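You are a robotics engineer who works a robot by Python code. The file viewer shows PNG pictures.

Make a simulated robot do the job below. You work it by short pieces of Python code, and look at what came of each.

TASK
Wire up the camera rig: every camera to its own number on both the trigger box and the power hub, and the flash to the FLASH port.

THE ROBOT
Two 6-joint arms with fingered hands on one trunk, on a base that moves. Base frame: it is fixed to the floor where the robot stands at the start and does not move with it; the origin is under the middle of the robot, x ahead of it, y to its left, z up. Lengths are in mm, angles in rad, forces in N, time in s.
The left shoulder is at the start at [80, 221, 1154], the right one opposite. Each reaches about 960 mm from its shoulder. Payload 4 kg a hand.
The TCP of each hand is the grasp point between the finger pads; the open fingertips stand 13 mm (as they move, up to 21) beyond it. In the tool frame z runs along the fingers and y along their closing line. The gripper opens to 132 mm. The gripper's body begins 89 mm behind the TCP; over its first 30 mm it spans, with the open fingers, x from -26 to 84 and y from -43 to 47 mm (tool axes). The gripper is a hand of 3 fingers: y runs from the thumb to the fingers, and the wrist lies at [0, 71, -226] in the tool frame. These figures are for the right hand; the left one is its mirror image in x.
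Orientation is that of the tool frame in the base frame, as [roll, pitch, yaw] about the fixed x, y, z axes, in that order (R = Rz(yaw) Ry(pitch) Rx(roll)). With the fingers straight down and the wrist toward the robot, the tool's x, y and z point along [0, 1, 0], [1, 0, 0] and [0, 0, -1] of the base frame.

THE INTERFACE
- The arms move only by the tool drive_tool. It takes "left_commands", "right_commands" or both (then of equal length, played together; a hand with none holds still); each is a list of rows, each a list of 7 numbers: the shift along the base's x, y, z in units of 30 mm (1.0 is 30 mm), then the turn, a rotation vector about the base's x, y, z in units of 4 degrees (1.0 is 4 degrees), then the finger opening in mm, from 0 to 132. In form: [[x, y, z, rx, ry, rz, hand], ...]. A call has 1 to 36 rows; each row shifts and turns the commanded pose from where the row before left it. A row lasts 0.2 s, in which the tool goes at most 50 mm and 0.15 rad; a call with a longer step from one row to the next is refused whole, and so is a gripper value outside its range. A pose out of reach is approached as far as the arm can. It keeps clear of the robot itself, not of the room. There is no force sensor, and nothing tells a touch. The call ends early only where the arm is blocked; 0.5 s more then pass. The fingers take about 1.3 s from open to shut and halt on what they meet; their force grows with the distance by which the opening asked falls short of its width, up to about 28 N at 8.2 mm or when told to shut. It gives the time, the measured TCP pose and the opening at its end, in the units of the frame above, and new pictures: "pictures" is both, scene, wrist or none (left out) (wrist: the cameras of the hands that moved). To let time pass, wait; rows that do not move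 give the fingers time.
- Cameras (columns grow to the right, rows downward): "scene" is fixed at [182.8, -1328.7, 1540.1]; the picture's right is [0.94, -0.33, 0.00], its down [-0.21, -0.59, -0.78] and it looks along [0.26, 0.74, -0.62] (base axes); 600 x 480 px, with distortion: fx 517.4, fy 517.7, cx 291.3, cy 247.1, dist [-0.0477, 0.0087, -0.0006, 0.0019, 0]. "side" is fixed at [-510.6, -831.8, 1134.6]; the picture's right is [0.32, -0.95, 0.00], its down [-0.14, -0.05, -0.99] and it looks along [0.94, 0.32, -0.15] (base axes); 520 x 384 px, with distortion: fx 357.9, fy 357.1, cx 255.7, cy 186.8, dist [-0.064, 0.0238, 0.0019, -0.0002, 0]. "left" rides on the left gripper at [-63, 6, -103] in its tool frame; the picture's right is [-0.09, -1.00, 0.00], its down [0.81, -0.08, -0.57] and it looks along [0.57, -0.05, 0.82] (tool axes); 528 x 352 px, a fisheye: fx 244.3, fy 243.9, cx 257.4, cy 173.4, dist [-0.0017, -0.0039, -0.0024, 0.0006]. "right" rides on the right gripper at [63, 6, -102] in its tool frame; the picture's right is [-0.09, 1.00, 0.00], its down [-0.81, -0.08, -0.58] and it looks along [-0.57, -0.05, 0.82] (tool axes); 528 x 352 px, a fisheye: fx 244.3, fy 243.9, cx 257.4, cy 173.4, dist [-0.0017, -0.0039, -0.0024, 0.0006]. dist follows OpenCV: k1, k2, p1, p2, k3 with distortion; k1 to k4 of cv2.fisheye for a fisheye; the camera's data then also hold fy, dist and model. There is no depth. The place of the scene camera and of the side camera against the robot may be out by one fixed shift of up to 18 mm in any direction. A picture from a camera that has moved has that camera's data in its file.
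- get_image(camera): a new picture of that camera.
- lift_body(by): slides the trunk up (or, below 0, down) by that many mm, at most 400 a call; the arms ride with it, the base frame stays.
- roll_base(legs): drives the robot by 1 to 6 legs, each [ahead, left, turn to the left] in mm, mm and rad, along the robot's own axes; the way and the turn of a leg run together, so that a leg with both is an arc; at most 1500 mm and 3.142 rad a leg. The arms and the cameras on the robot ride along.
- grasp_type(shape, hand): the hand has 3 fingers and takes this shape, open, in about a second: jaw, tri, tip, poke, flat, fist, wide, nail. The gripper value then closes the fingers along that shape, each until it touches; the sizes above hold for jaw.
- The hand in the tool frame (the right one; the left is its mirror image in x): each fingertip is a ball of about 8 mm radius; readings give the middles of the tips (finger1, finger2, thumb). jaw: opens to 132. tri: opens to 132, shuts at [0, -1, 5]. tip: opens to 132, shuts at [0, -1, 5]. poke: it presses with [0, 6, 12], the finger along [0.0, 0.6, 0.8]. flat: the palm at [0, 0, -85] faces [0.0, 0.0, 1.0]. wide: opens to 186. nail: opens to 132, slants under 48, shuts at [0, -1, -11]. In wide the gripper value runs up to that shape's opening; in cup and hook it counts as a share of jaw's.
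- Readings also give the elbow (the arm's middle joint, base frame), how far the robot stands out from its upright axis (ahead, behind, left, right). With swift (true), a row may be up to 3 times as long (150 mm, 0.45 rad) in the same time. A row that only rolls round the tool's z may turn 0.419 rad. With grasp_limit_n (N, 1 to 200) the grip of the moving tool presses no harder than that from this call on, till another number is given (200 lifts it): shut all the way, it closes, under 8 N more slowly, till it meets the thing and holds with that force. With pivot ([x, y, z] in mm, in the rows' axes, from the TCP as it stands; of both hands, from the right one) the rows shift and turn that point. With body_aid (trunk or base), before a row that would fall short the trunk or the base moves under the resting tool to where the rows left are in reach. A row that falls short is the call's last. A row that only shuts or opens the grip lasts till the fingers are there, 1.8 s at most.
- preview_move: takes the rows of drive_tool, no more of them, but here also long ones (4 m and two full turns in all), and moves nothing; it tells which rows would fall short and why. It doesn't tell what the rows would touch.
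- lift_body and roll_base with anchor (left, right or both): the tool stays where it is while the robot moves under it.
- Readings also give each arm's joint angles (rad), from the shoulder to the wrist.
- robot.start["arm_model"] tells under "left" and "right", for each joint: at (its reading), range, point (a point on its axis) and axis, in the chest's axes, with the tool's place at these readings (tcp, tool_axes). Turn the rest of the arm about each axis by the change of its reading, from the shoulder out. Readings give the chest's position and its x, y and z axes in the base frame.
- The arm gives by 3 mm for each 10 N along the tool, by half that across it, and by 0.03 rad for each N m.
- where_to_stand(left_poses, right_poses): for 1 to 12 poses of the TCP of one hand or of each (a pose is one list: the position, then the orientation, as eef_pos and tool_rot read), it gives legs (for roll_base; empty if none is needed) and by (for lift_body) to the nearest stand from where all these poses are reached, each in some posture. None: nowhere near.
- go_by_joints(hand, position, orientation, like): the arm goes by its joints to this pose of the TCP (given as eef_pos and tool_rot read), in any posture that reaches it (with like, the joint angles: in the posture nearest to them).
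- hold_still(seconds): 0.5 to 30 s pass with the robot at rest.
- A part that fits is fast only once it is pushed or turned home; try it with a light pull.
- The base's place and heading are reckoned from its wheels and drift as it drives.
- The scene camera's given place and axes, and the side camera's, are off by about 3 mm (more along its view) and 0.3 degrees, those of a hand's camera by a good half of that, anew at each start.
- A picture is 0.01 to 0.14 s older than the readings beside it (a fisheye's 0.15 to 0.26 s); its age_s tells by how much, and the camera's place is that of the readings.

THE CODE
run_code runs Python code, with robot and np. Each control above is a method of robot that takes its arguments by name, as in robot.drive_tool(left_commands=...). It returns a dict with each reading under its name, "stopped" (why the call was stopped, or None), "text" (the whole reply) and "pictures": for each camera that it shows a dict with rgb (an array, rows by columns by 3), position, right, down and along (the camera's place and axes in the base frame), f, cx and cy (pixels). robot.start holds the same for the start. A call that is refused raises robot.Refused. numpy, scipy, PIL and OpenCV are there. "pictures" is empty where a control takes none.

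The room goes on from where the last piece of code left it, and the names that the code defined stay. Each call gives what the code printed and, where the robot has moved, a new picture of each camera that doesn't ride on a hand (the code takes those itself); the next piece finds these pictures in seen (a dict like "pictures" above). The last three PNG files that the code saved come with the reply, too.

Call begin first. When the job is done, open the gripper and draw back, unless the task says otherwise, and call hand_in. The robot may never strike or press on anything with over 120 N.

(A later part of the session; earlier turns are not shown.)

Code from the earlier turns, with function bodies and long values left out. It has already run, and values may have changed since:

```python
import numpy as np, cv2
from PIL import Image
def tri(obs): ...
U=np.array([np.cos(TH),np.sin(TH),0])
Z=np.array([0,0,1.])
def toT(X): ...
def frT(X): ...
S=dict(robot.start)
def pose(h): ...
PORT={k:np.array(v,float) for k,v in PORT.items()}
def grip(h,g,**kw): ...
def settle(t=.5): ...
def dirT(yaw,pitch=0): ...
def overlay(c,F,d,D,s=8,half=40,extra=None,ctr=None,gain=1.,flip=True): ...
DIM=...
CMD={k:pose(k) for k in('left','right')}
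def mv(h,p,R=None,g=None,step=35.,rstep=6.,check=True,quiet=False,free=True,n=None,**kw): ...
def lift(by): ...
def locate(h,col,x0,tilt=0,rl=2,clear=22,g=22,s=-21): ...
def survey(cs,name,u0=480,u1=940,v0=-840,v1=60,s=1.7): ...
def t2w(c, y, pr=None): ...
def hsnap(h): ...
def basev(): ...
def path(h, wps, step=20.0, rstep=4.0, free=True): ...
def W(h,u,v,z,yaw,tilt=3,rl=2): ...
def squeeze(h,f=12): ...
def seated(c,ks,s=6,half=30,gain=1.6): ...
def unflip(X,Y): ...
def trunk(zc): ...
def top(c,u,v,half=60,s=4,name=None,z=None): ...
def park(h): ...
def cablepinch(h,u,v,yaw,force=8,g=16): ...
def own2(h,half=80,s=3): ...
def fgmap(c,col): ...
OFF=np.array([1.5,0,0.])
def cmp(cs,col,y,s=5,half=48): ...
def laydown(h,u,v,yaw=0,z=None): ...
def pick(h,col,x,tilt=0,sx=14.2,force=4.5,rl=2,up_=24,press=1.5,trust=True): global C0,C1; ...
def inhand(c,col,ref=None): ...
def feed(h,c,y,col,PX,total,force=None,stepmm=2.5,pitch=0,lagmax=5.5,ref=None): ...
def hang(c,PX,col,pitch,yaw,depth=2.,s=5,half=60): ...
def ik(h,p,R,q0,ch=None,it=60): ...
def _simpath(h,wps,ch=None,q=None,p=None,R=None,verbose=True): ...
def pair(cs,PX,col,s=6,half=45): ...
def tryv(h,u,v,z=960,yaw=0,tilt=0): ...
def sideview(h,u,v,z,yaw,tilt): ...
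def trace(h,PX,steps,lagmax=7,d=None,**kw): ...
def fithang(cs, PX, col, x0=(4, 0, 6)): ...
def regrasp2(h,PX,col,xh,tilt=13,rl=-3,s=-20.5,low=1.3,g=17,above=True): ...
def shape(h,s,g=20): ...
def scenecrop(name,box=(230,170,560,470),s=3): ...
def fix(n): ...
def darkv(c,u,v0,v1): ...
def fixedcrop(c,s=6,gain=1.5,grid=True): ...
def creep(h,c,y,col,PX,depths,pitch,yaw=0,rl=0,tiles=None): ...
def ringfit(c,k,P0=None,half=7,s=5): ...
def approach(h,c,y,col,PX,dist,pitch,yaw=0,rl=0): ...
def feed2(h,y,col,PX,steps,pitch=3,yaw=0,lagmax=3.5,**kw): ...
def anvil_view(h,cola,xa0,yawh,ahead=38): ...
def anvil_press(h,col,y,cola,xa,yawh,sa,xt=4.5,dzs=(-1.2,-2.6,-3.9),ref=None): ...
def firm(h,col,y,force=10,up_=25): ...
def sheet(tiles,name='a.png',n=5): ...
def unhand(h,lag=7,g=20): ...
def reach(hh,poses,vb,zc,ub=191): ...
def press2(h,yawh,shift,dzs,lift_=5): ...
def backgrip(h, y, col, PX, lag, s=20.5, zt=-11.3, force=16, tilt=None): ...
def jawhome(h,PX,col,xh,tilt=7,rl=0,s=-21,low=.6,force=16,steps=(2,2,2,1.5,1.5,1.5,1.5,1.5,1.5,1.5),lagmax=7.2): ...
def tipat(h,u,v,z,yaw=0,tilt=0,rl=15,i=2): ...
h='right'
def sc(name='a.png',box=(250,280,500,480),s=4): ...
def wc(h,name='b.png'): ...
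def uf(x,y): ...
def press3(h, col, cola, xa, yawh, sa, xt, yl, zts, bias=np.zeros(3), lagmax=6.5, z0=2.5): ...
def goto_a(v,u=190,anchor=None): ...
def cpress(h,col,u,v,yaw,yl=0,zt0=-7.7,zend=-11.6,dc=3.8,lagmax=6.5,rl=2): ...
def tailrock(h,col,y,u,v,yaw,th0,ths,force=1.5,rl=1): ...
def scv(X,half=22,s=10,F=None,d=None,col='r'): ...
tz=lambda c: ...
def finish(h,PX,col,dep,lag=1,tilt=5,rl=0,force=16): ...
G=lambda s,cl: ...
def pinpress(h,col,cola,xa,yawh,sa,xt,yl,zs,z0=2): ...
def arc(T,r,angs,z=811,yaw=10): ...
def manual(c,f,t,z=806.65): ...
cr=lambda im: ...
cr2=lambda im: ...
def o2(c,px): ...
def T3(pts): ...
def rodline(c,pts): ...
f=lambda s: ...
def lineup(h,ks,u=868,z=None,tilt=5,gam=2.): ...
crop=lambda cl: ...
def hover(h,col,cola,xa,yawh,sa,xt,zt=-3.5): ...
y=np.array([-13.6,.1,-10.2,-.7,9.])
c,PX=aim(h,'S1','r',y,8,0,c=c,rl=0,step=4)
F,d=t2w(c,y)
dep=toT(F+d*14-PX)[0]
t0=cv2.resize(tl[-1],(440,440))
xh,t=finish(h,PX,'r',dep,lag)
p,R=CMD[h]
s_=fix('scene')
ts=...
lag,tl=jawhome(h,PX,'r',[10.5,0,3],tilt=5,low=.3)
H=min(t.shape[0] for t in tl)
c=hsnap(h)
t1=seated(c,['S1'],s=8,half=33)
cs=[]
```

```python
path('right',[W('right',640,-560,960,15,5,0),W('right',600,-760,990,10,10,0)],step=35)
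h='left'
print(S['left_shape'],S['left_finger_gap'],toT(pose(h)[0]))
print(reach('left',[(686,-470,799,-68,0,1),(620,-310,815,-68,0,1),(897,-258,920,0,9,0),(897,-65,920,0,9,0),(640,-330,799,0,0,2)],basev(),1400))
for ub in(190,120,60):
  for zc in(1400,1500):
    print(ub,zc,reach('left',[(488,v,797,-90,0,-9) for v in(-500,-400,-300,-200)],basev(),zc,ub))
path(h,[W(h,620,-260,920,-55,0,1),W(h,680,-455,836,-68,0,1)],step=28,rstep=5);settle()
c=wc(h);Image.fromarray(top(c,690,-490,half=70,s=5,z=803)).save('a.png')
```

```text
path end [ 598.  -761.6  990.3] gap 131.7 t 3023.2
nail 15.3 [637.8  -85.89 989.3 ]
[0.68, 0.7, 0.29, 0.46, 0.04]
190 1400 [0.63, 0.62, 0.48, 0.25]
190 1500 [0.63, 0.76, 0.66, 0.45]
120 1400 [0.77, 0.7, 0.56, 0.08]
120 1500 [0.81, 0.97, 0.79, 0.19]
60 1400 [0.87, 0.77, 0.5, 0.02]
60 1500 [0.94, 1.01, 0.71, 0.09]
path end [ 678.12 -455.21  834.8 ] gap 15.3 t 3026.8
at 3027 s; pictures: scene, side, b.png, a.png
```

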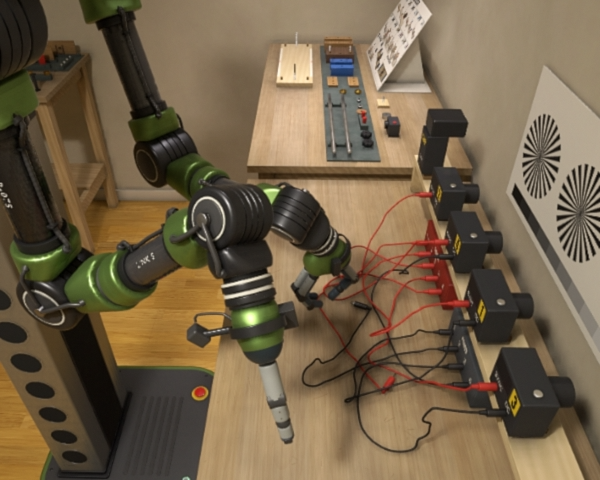

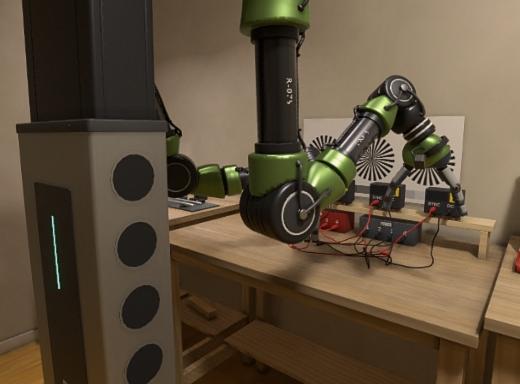

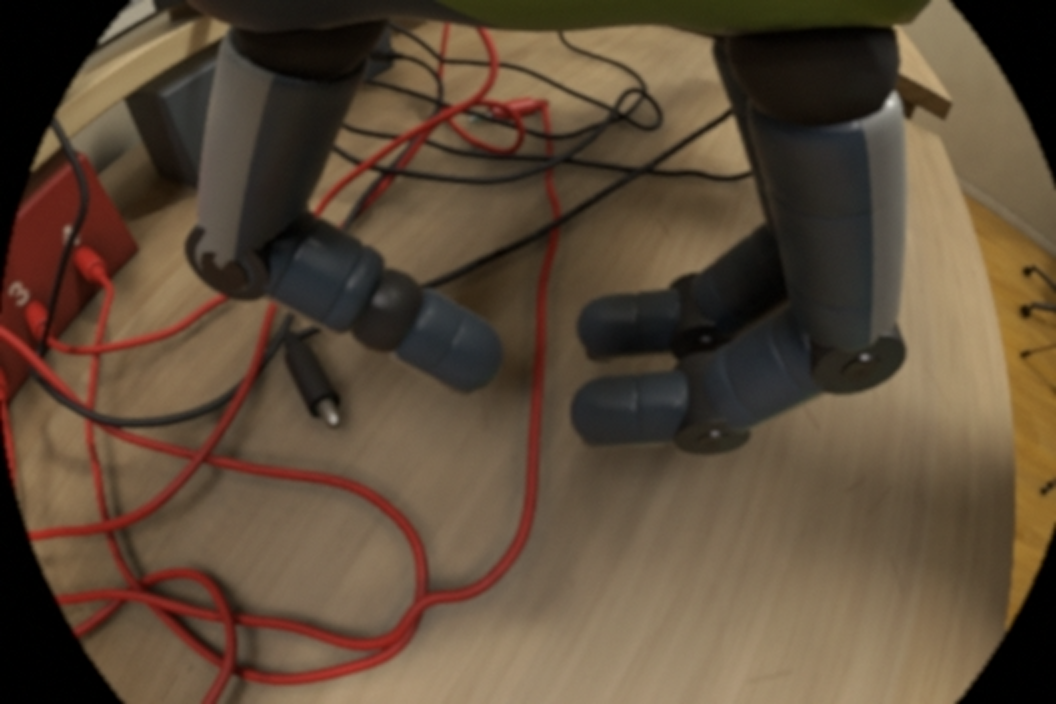

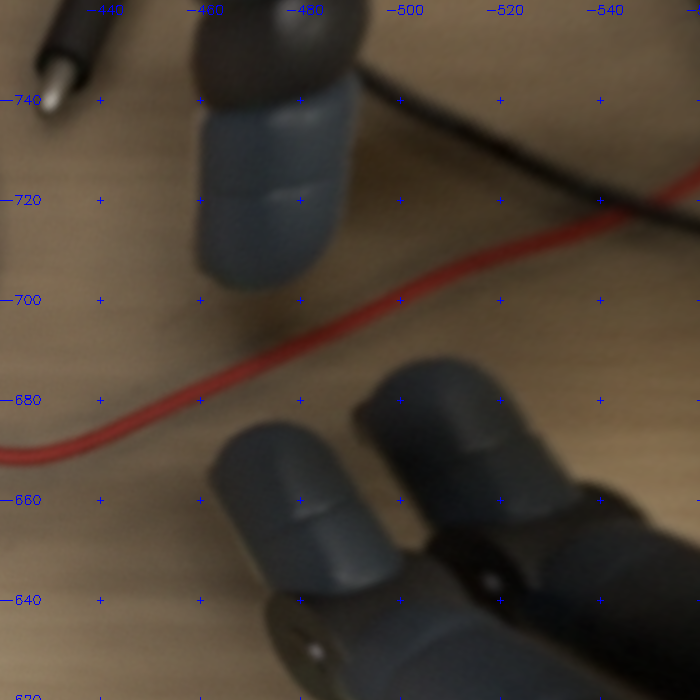

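```python
cablepinch(h,694,-485,-65,force=6);settle()
f=lambda s:cv2.resize(s['rgb'][270:440,290:460],None,fx=3.4,fy=3.4,interpolation=cv2.INTER_CUBIC)
ims=[]
for (u,v,z) in[(672,-445,806),(655,-410,808),(638,-375,810)]:
    mv(h,*W(h,u,v,z,-63,0,1),step=5,quiet=True);settle();ims.append(f(fix('scene')))
Image.fromarray(np.hstack(ims)).save('a.png');c=wc(h)
```

```text
left at [ 694.15 -485.62  797.7 ] err [ 0.94 -0.25 -0.49] [ 0.15 -0.18  0.06] gap 15.8 t 3029.4
at 3039 s; pictures: scene, side, a.png, b.png
```

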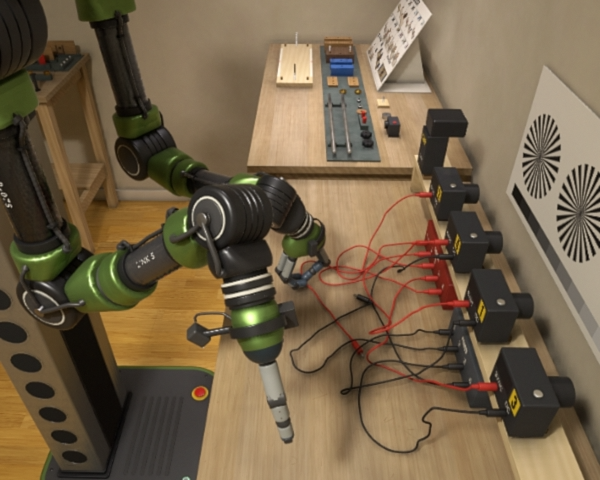

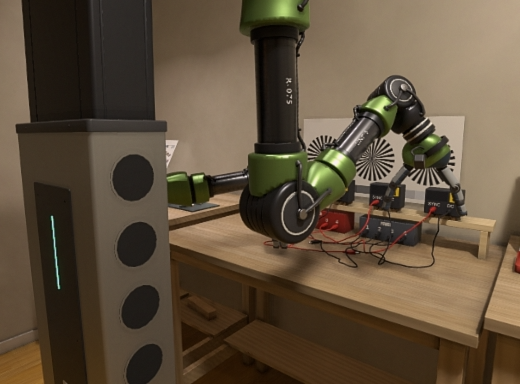

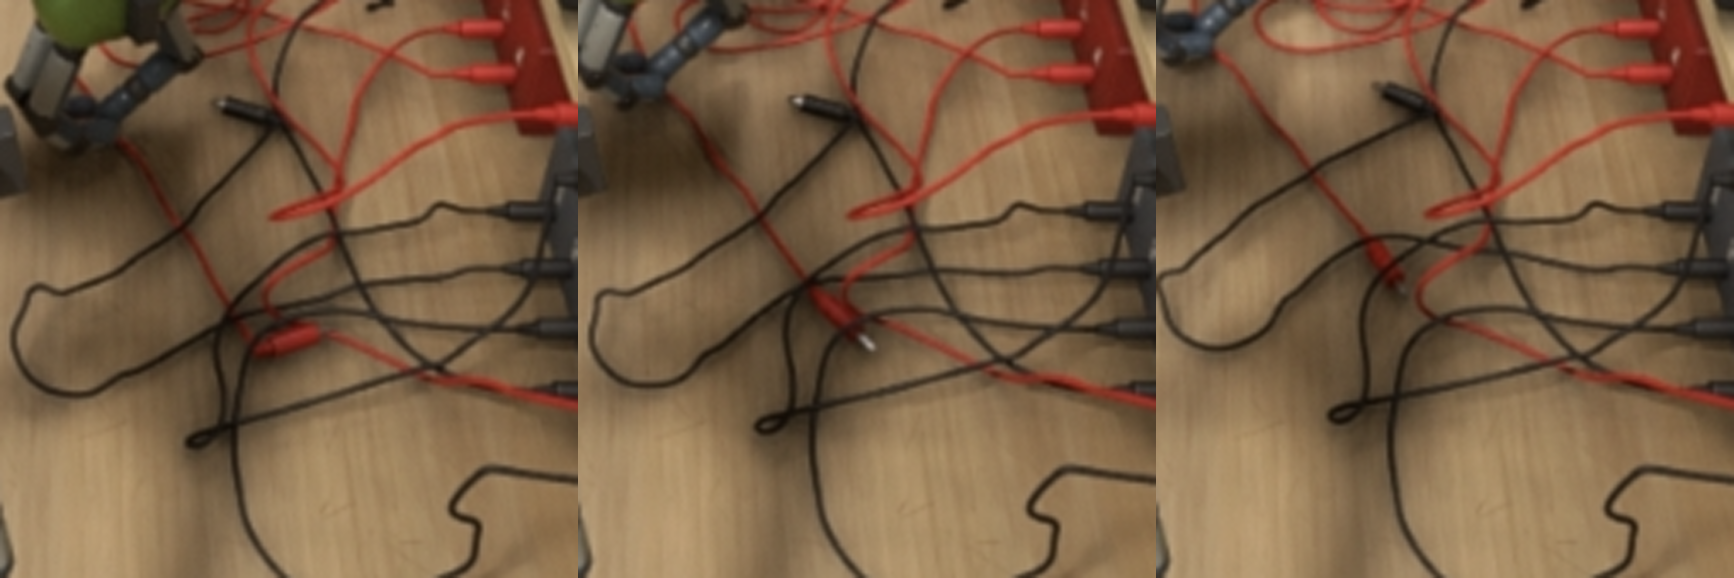

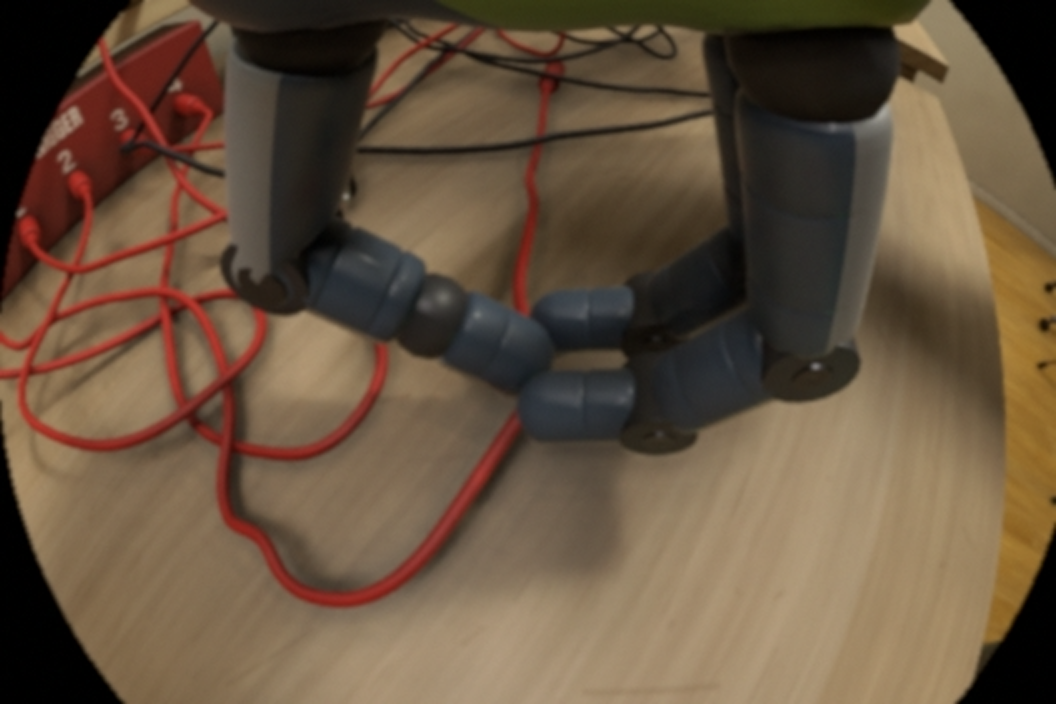

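```python
ims=[]
for (u,v,z) in[(622,-330,812),(612,-285,820),(610,-240,835)]:
    mv(h,*W(h,u,v,z,-70,0,1),step=6,quiet=True);settle();ims.append(cv2.resize(fix('scene')['rgb'][230:400,270:440],None,fx=3.4,fy=3.4,interpolation=cv2.INTER_CUBIC))
Image.fromarray(np.hstack(ims)).save('a.png');c=wc(h)
```

```text
at 3047 s; pictures: scene, side, a.png, b.png
```

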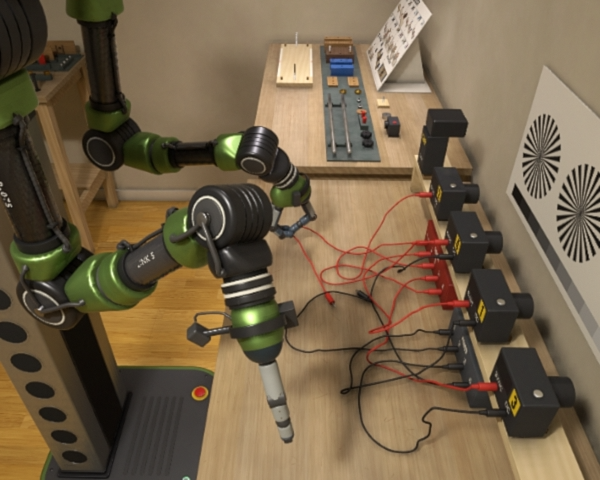

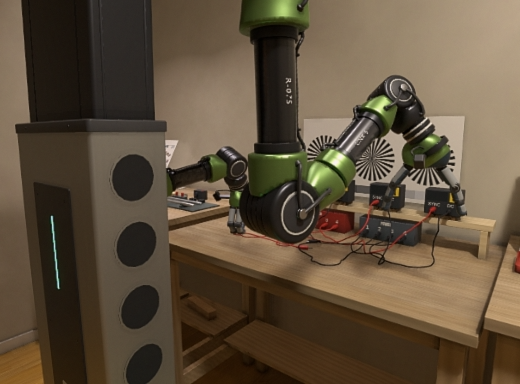

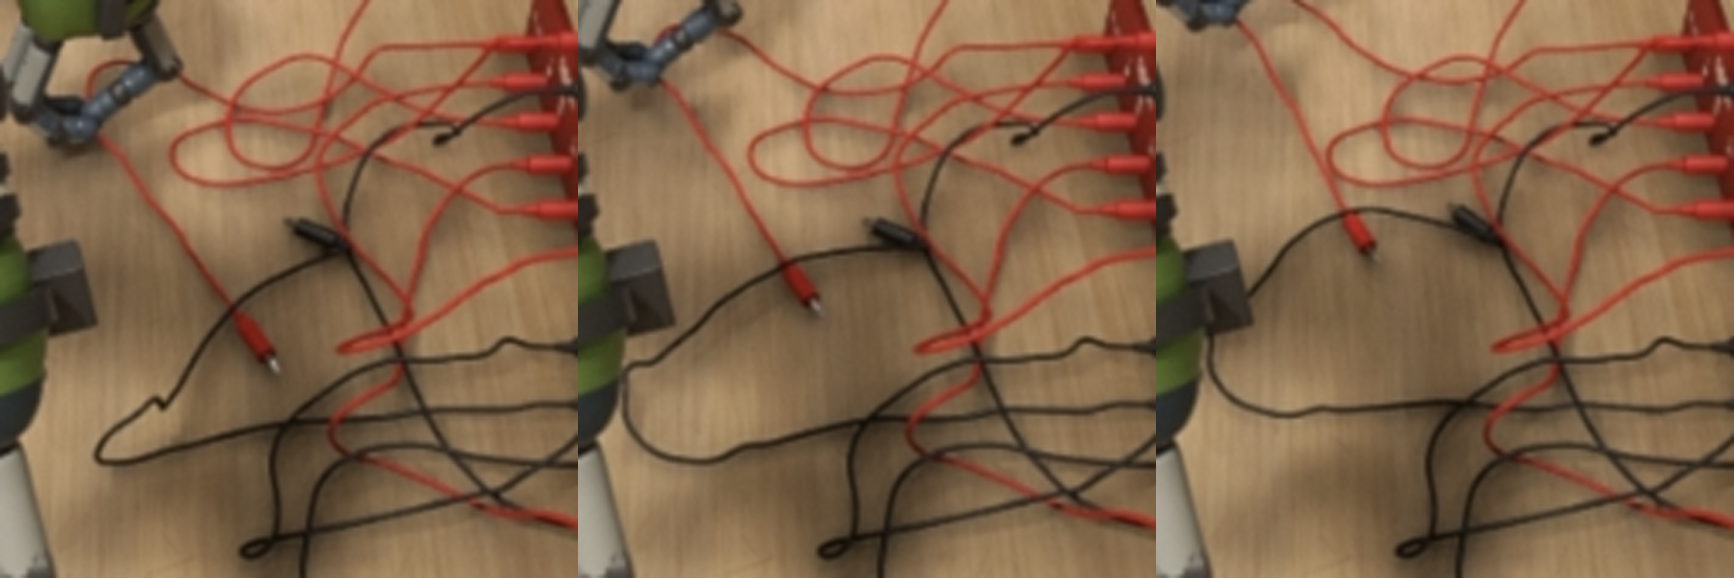

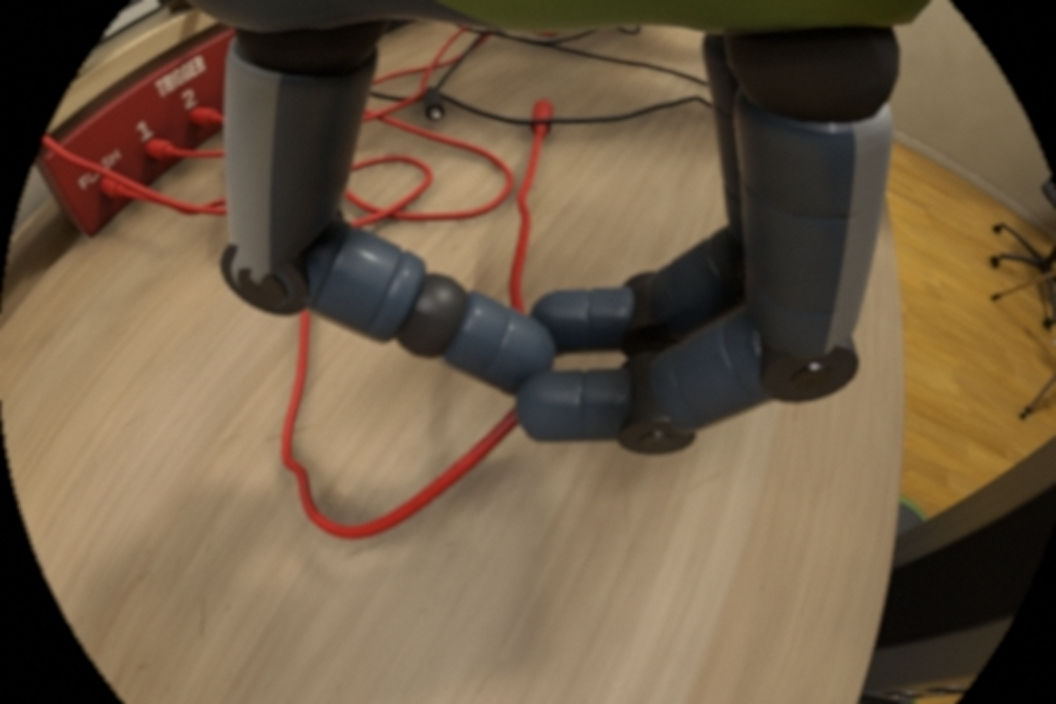

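```python
mv(h,*W(h,610,-242,803,-70,0,1),step=8,quiet=True);grip(h,16,grasp_limit_n=200)
p,R=CMD[h];mv(h,p+Z*45,R,step=12,quiet=True)
mv(h,*W(h,735,-450,850,-35,0,1),step=20,quiet=True);settle();c=wc(h)
Image.fromarray(top(c,700,-430,half=90,s=5,z=804)).save('a.png')
```

```text
at 3054 s; pictures: scene, side, b.png, a.png
```

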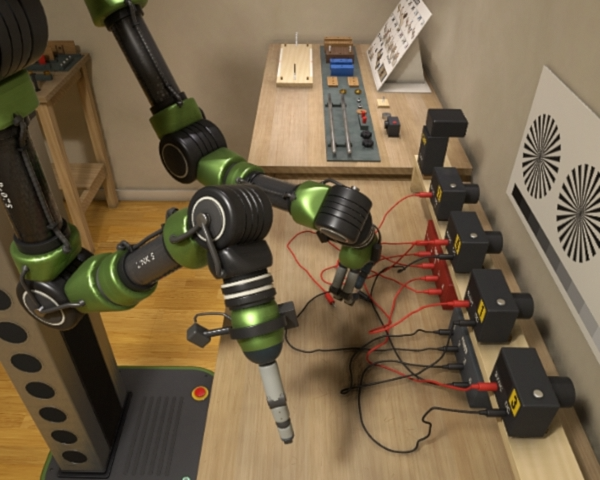

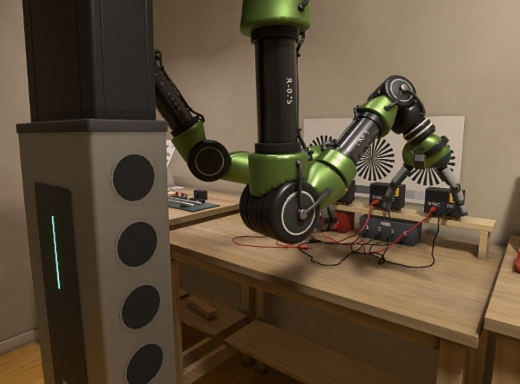

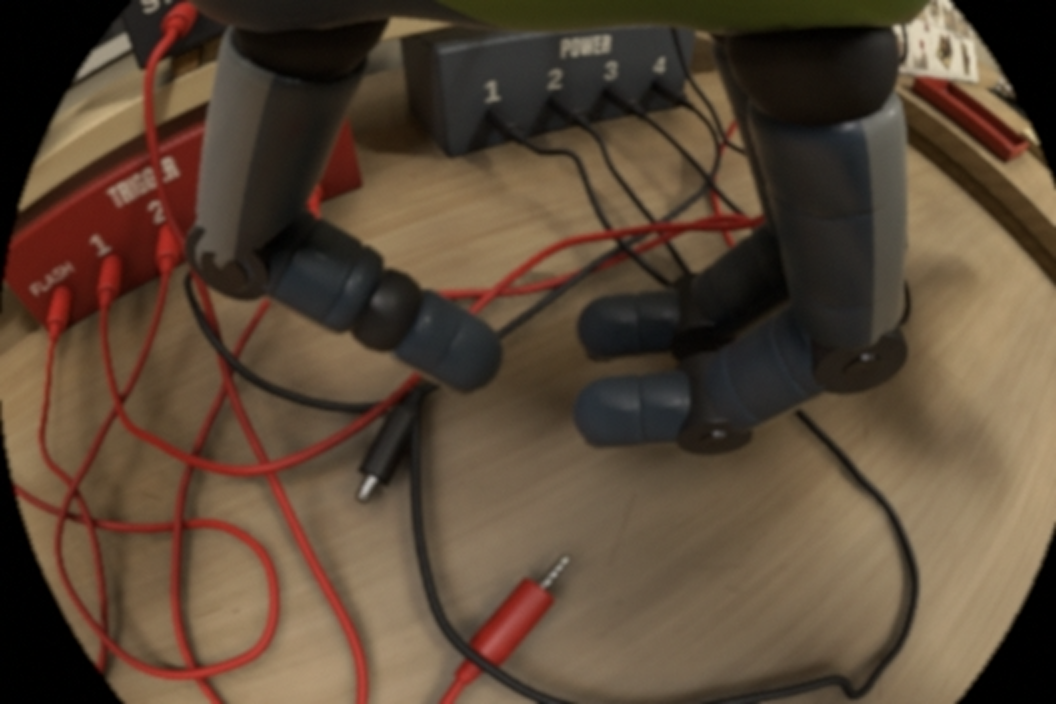

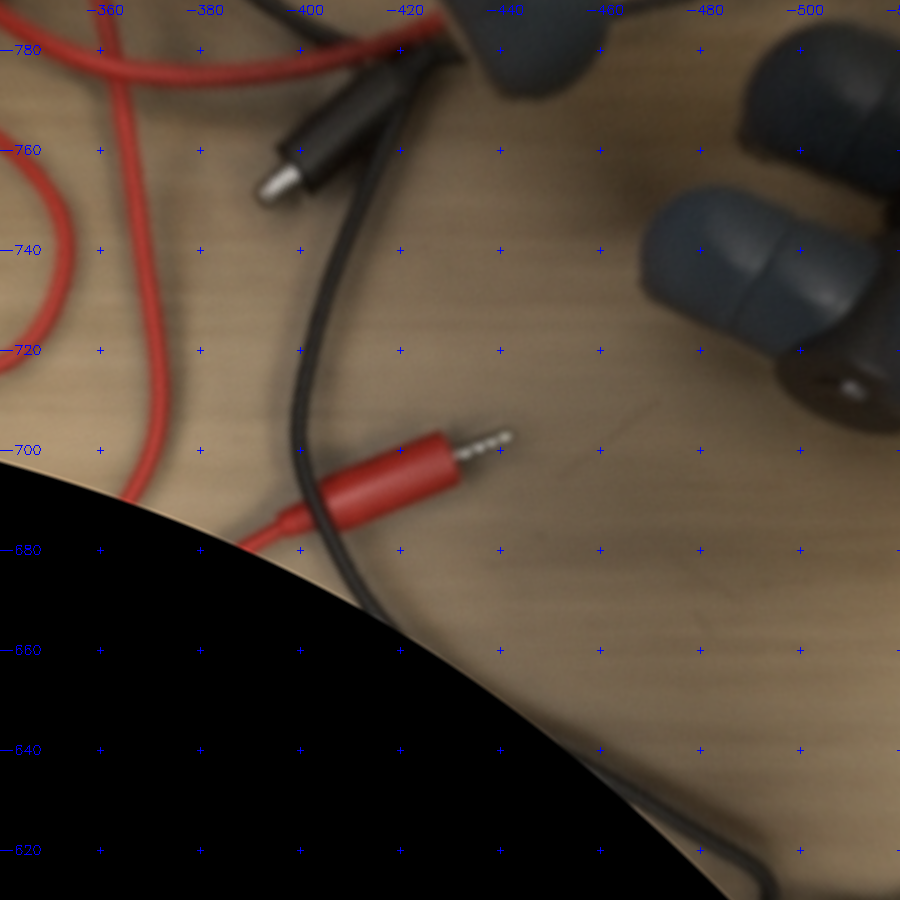

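```python
print(reach('left',[(735,-406,799,-16,0,1),(690,-440,900,-45,0,1),(620,-480,900,-65,0,1)],basev(),1400))
mv(h,*W(h,733,-406,822,-16,0,1),step=10,quiet=True,g=14);settle();c=hsnap(h)
Image.fromarray(top(c,735,-410,half=50,s=6,z=805)).save('a.png')
```

```text
[0.28, 0.24, 0.32]
at 3056 s; pictures: scene, side, a.png
```

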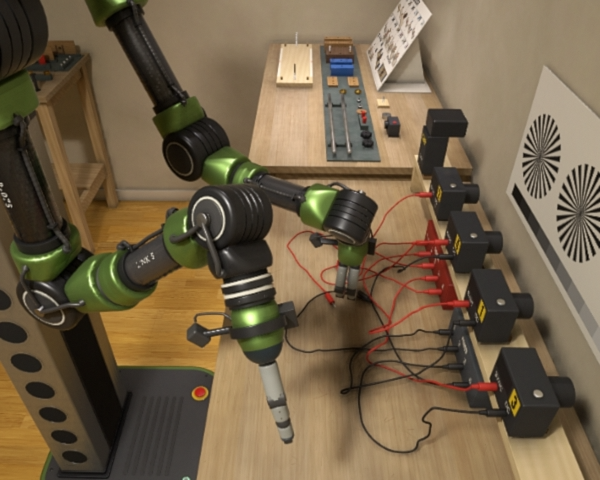

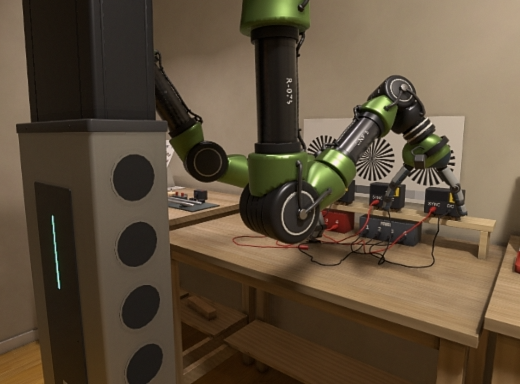

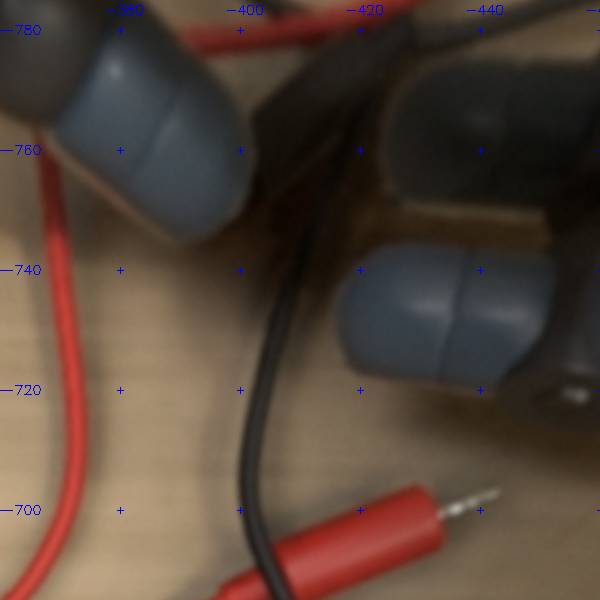

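```python
cablepinch(h,732.5,-407,-16,force=6,g=14);settle()
path(h,[W(h,722,-412,825,-20,0,1),W(h,690,-430,865,-40,0,1),W(h,640,-450,905,-62,0,1)],step=8);settle(2)
c=wc(h);s_=sc('a.png',box=(250,240,380,370),s=6)
```

```text
left at [ 732.44 -407.88  798.8 ] err [ 0.18 -0.04  0.61] [-0.1   0.09 -0.01] gap 13.9 t 3058.4
path end [ 639.02 -449.51  904.4 ] gap 0.0 t 3064.8
at 3067 s; pictures: scene, side, b.png, a.png
```

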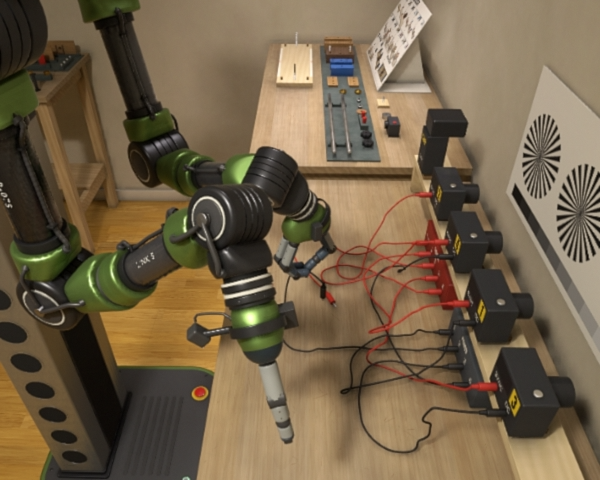

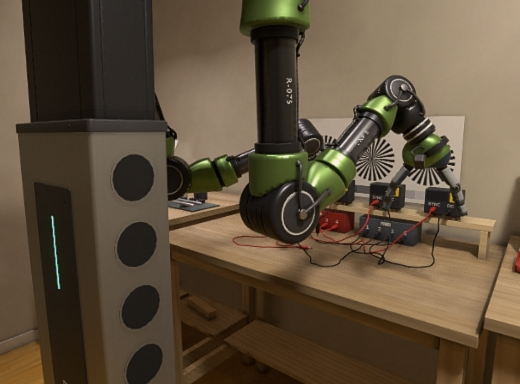

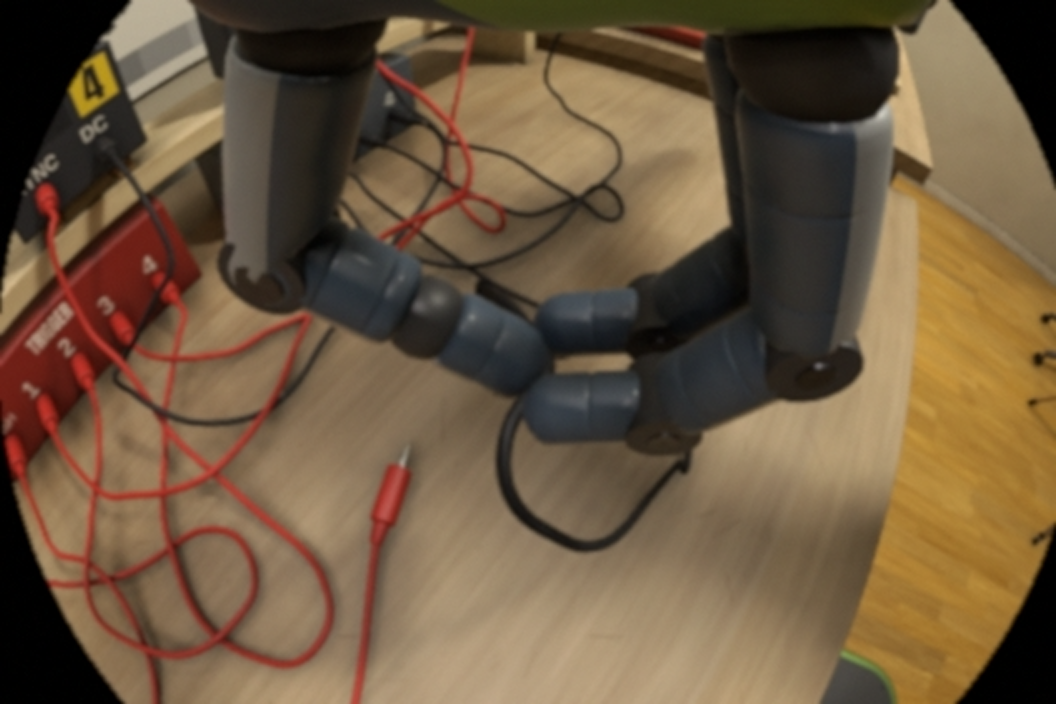

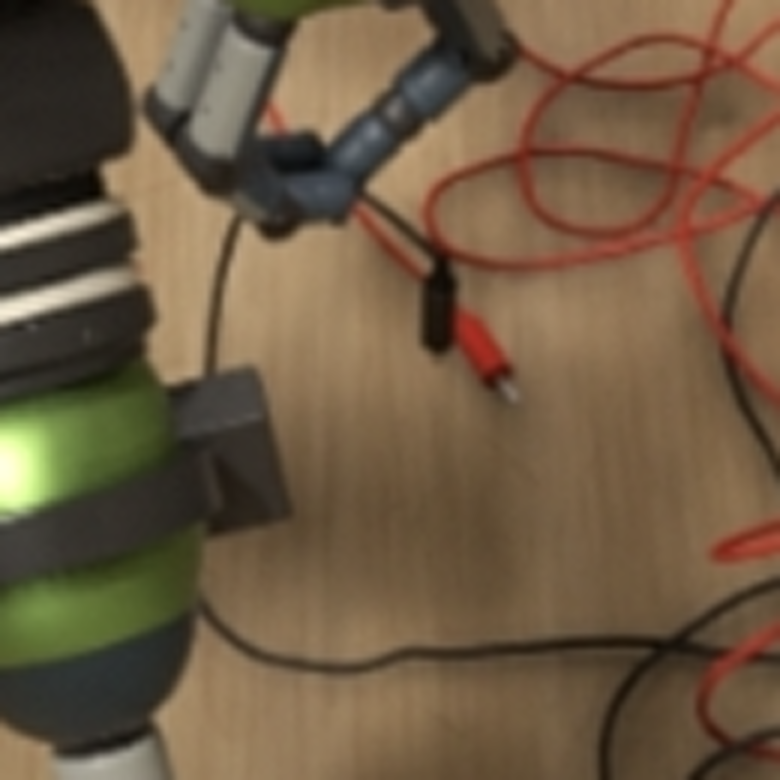

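```python
X,r=tri([(c,uf(482,280)),(s_,(250+442/6,240+262/6))]);o=toT(X-pose(h)[0]);print('tail',toT(X),r,o)
```

```text
tail [ 680.54 -479.08  894.5 ] [0.0, 0.0] [ 41.69 -29.72  -9.9 ]
at 3067 s; pictures: none, as the robot has not moved
```

```python
wp=[W(h,612,-425,875,-64,0,1),W(h,612,-425,858,-64,0,1)]
for th in(15,30,45,60,75,88):
    r_=45*np.sin(np.radians(th))+2;wp.append(W(h,612-.77*r_,-425+.64*r_,813+44*np.cos(np.radians(th)),-64,0,1))
wp+=[W(h,570,-390,803,-64,0,1)]
path(h,wp,step=6);settle()
grip(h,18,grasp_limit_n=200)
p,R=CMD[h];mv(h,p+Z*40,R,step=10,quiet=True)
mv(h,*W(h,640,-440,850,-45,0,2),quiet=True,step=15);settle();c=wc(h)
```

```text
path end [ 569.79 -389.53  803.2 ] gap 0.0 t 3072.7
at 3078 s; pictures: scene, side, b.png
```

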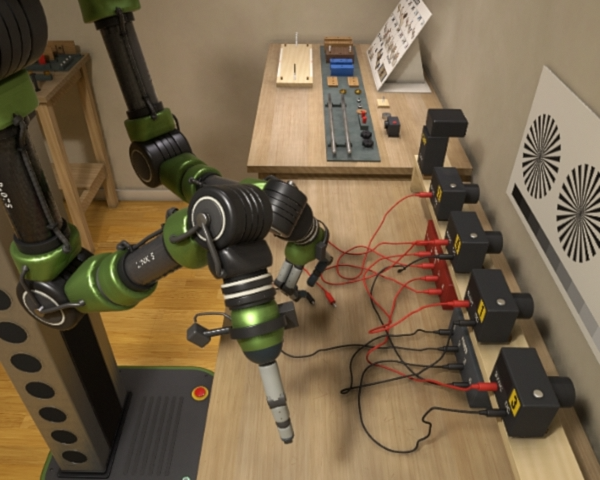

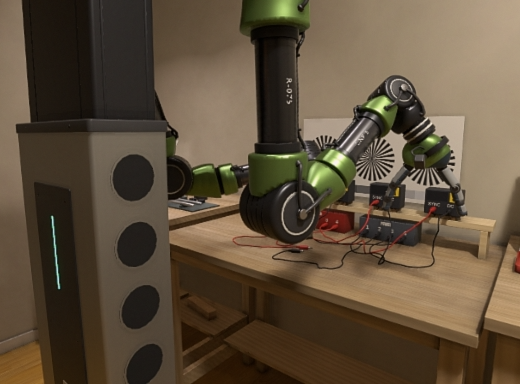

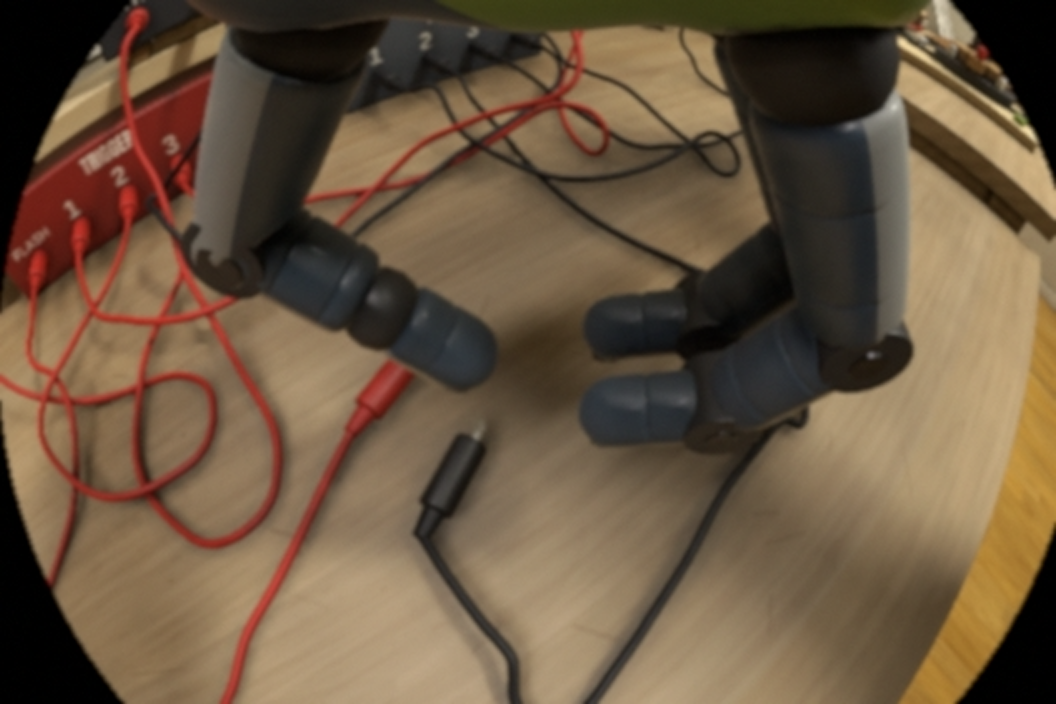

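```python
xm=manual(c,(471,442),(421,535))
x,t1=locate(h,'k',[xm[0],xm[1],xm[3]],g=18,s=-15,clear=14)
x,t2=locate(h,'k',[x[0],x[1],x[3]],g=18,s=-15,clear=14)
Image.fromarray(np.hstack([t1,t2])).save('c.png')
print(S['left_fingertips'])
```

```text
[ 657.36 -428.45  806.65  -62.27    0.  ] 34.98041839071927
plug [ 647.93 -412.62  806.73  -23.58   -0.07] 0.74
plug [ 638.31 -416.71  806.71  -44.89   -0.05] 0.65
[[-11.8, 16.9, -10.8], [12.1, 16.8, -11.0], [-0.3, -17.6, -12.3]]
at 3086 s; pictures: scene, side, c.png
```

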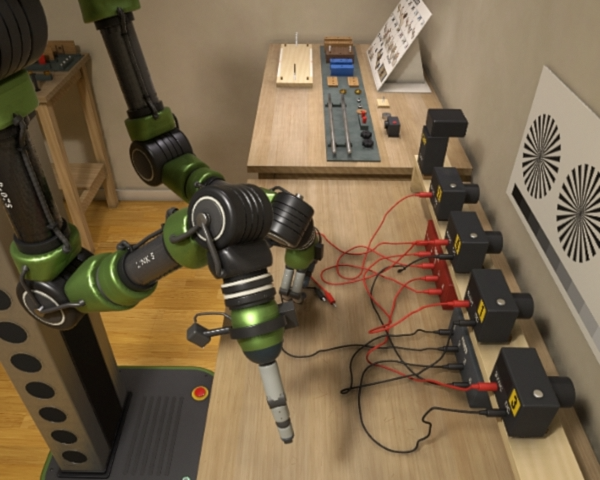

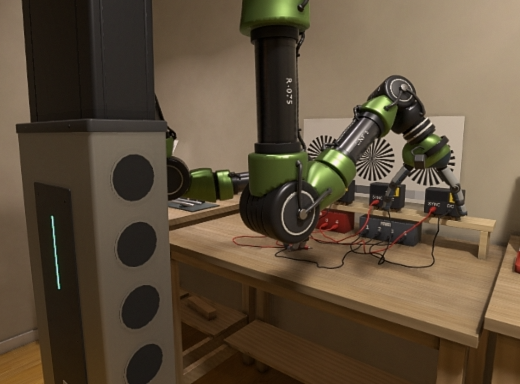

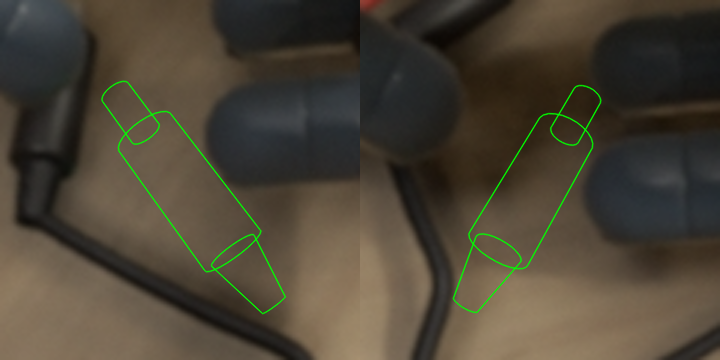

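```python
mv(h,*W(h,655,-425,845,-62,0,2),quiet=True,step=12);settle(1);c=wc(h)
Image.fromarray(top(c,650,-410,half=70,s=5)).save('a.png')
```

```text
at 3091 s; pictures: scene, side, b.png, a.png
```

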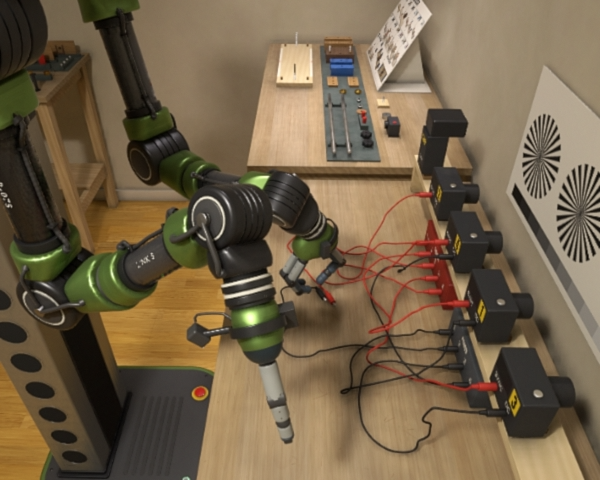

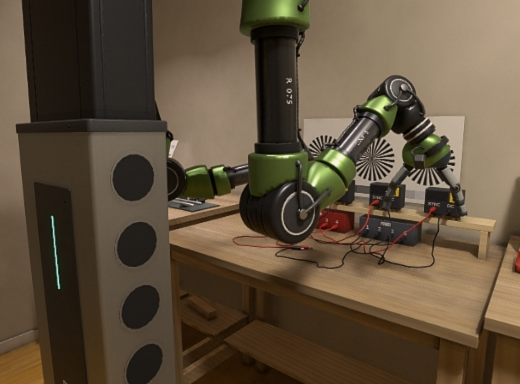

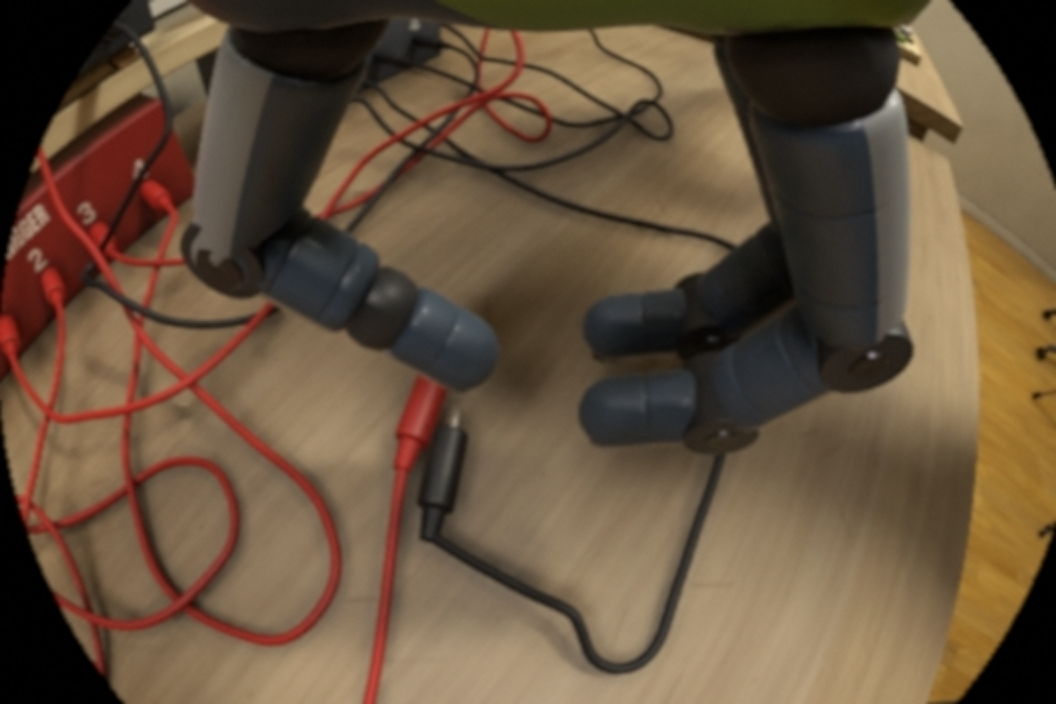

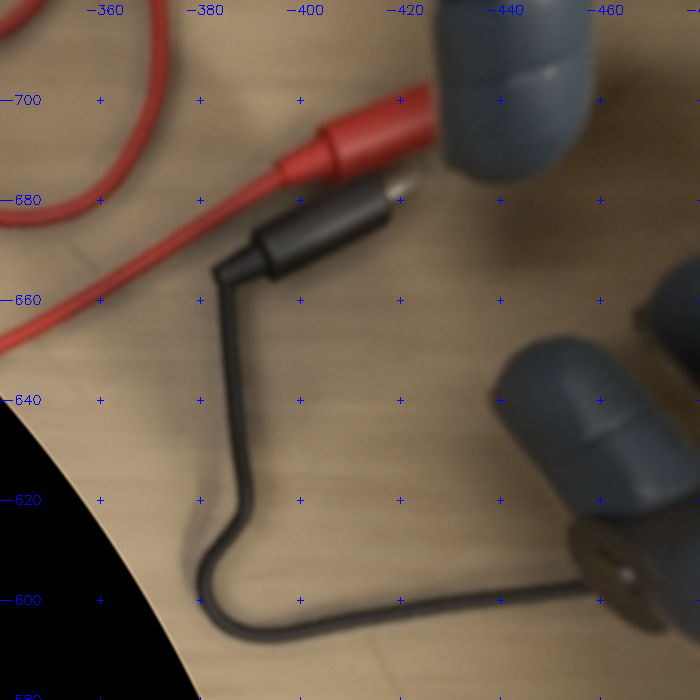

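```python
mv(h,*W(h,634,-312,832,-63,0,1),quiet=True,step=15,g=16);settle();c=hsnap(h)
Image.fromarray(top(c,635,-310,half=70,s=5,z=803)).save('a.png');print(reach('left',[(565,-140,803,-62,0,1),(600,-215,799,-66,0,2)],basev(),1400))
```

```text
[0.41, 0.59]
at 3094 s; pictures: scene, side, a.png
```

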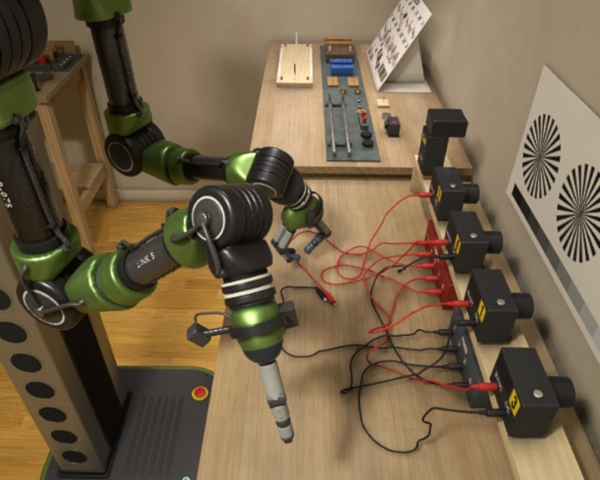

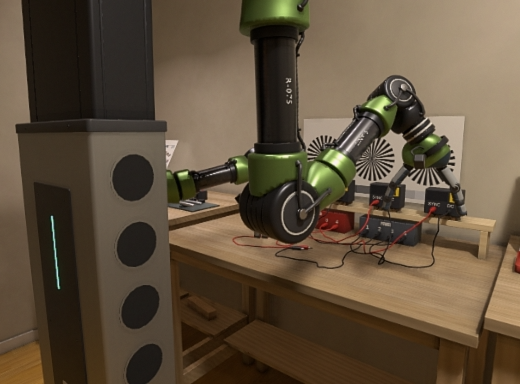

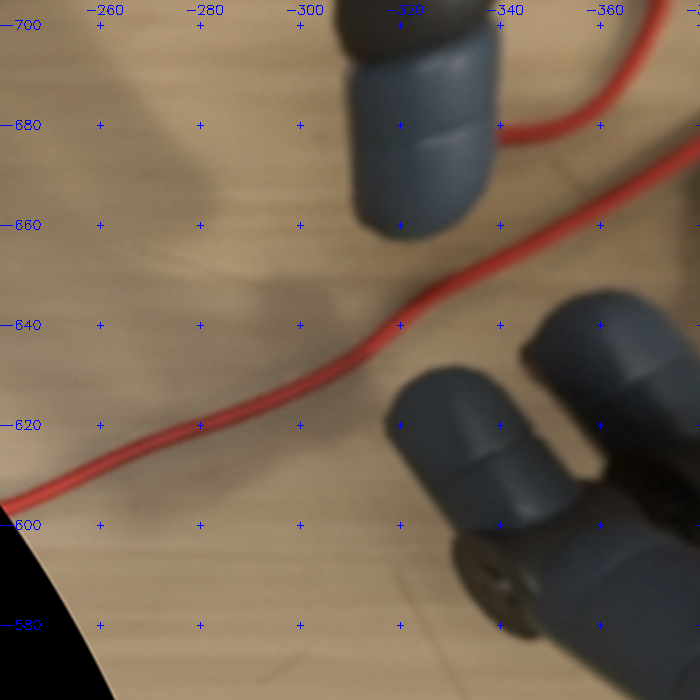

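```python
cablepinch(h,636,-313,-56,force=6,g=16);settle()
path(h,[W(h,612,-265,806,-60,0,1),W(h,572,-170,806,-64,0,1),W(h,565,-150,802,-64,0,1)],step=8);settle()
grip(h,16,grasp_limit_n=200)
p,R=CMD[h];mv(h,p+Z*40,R,step=10,quiet=True)
mv(h,*W(h,610,-250,860,-62,0,2),quiet=True,step=20);settle();c1=hsnap(h)
mv(h,*W(h,665,-415,845,-62,0,2),quiet=True,step=20);settle(1);c=wc(h)
Image.fromarray(np.hstack([top(c1,620,-230,half=90,s=4),top(c,660,-400,half=90,s=4)])).save('a.png')
```

```text
left at [ 636.39 -313.22  798.7 ] err [1.12 0.27 0.51] [-0.07  0.31 -0.  ] gap 15.9 t 3095.8
path end [ 564.8  -151.46  801.4 ] gap 0.1 t 3102.6
at 3111 s; pictures: scene, side, b.png, a.png
```

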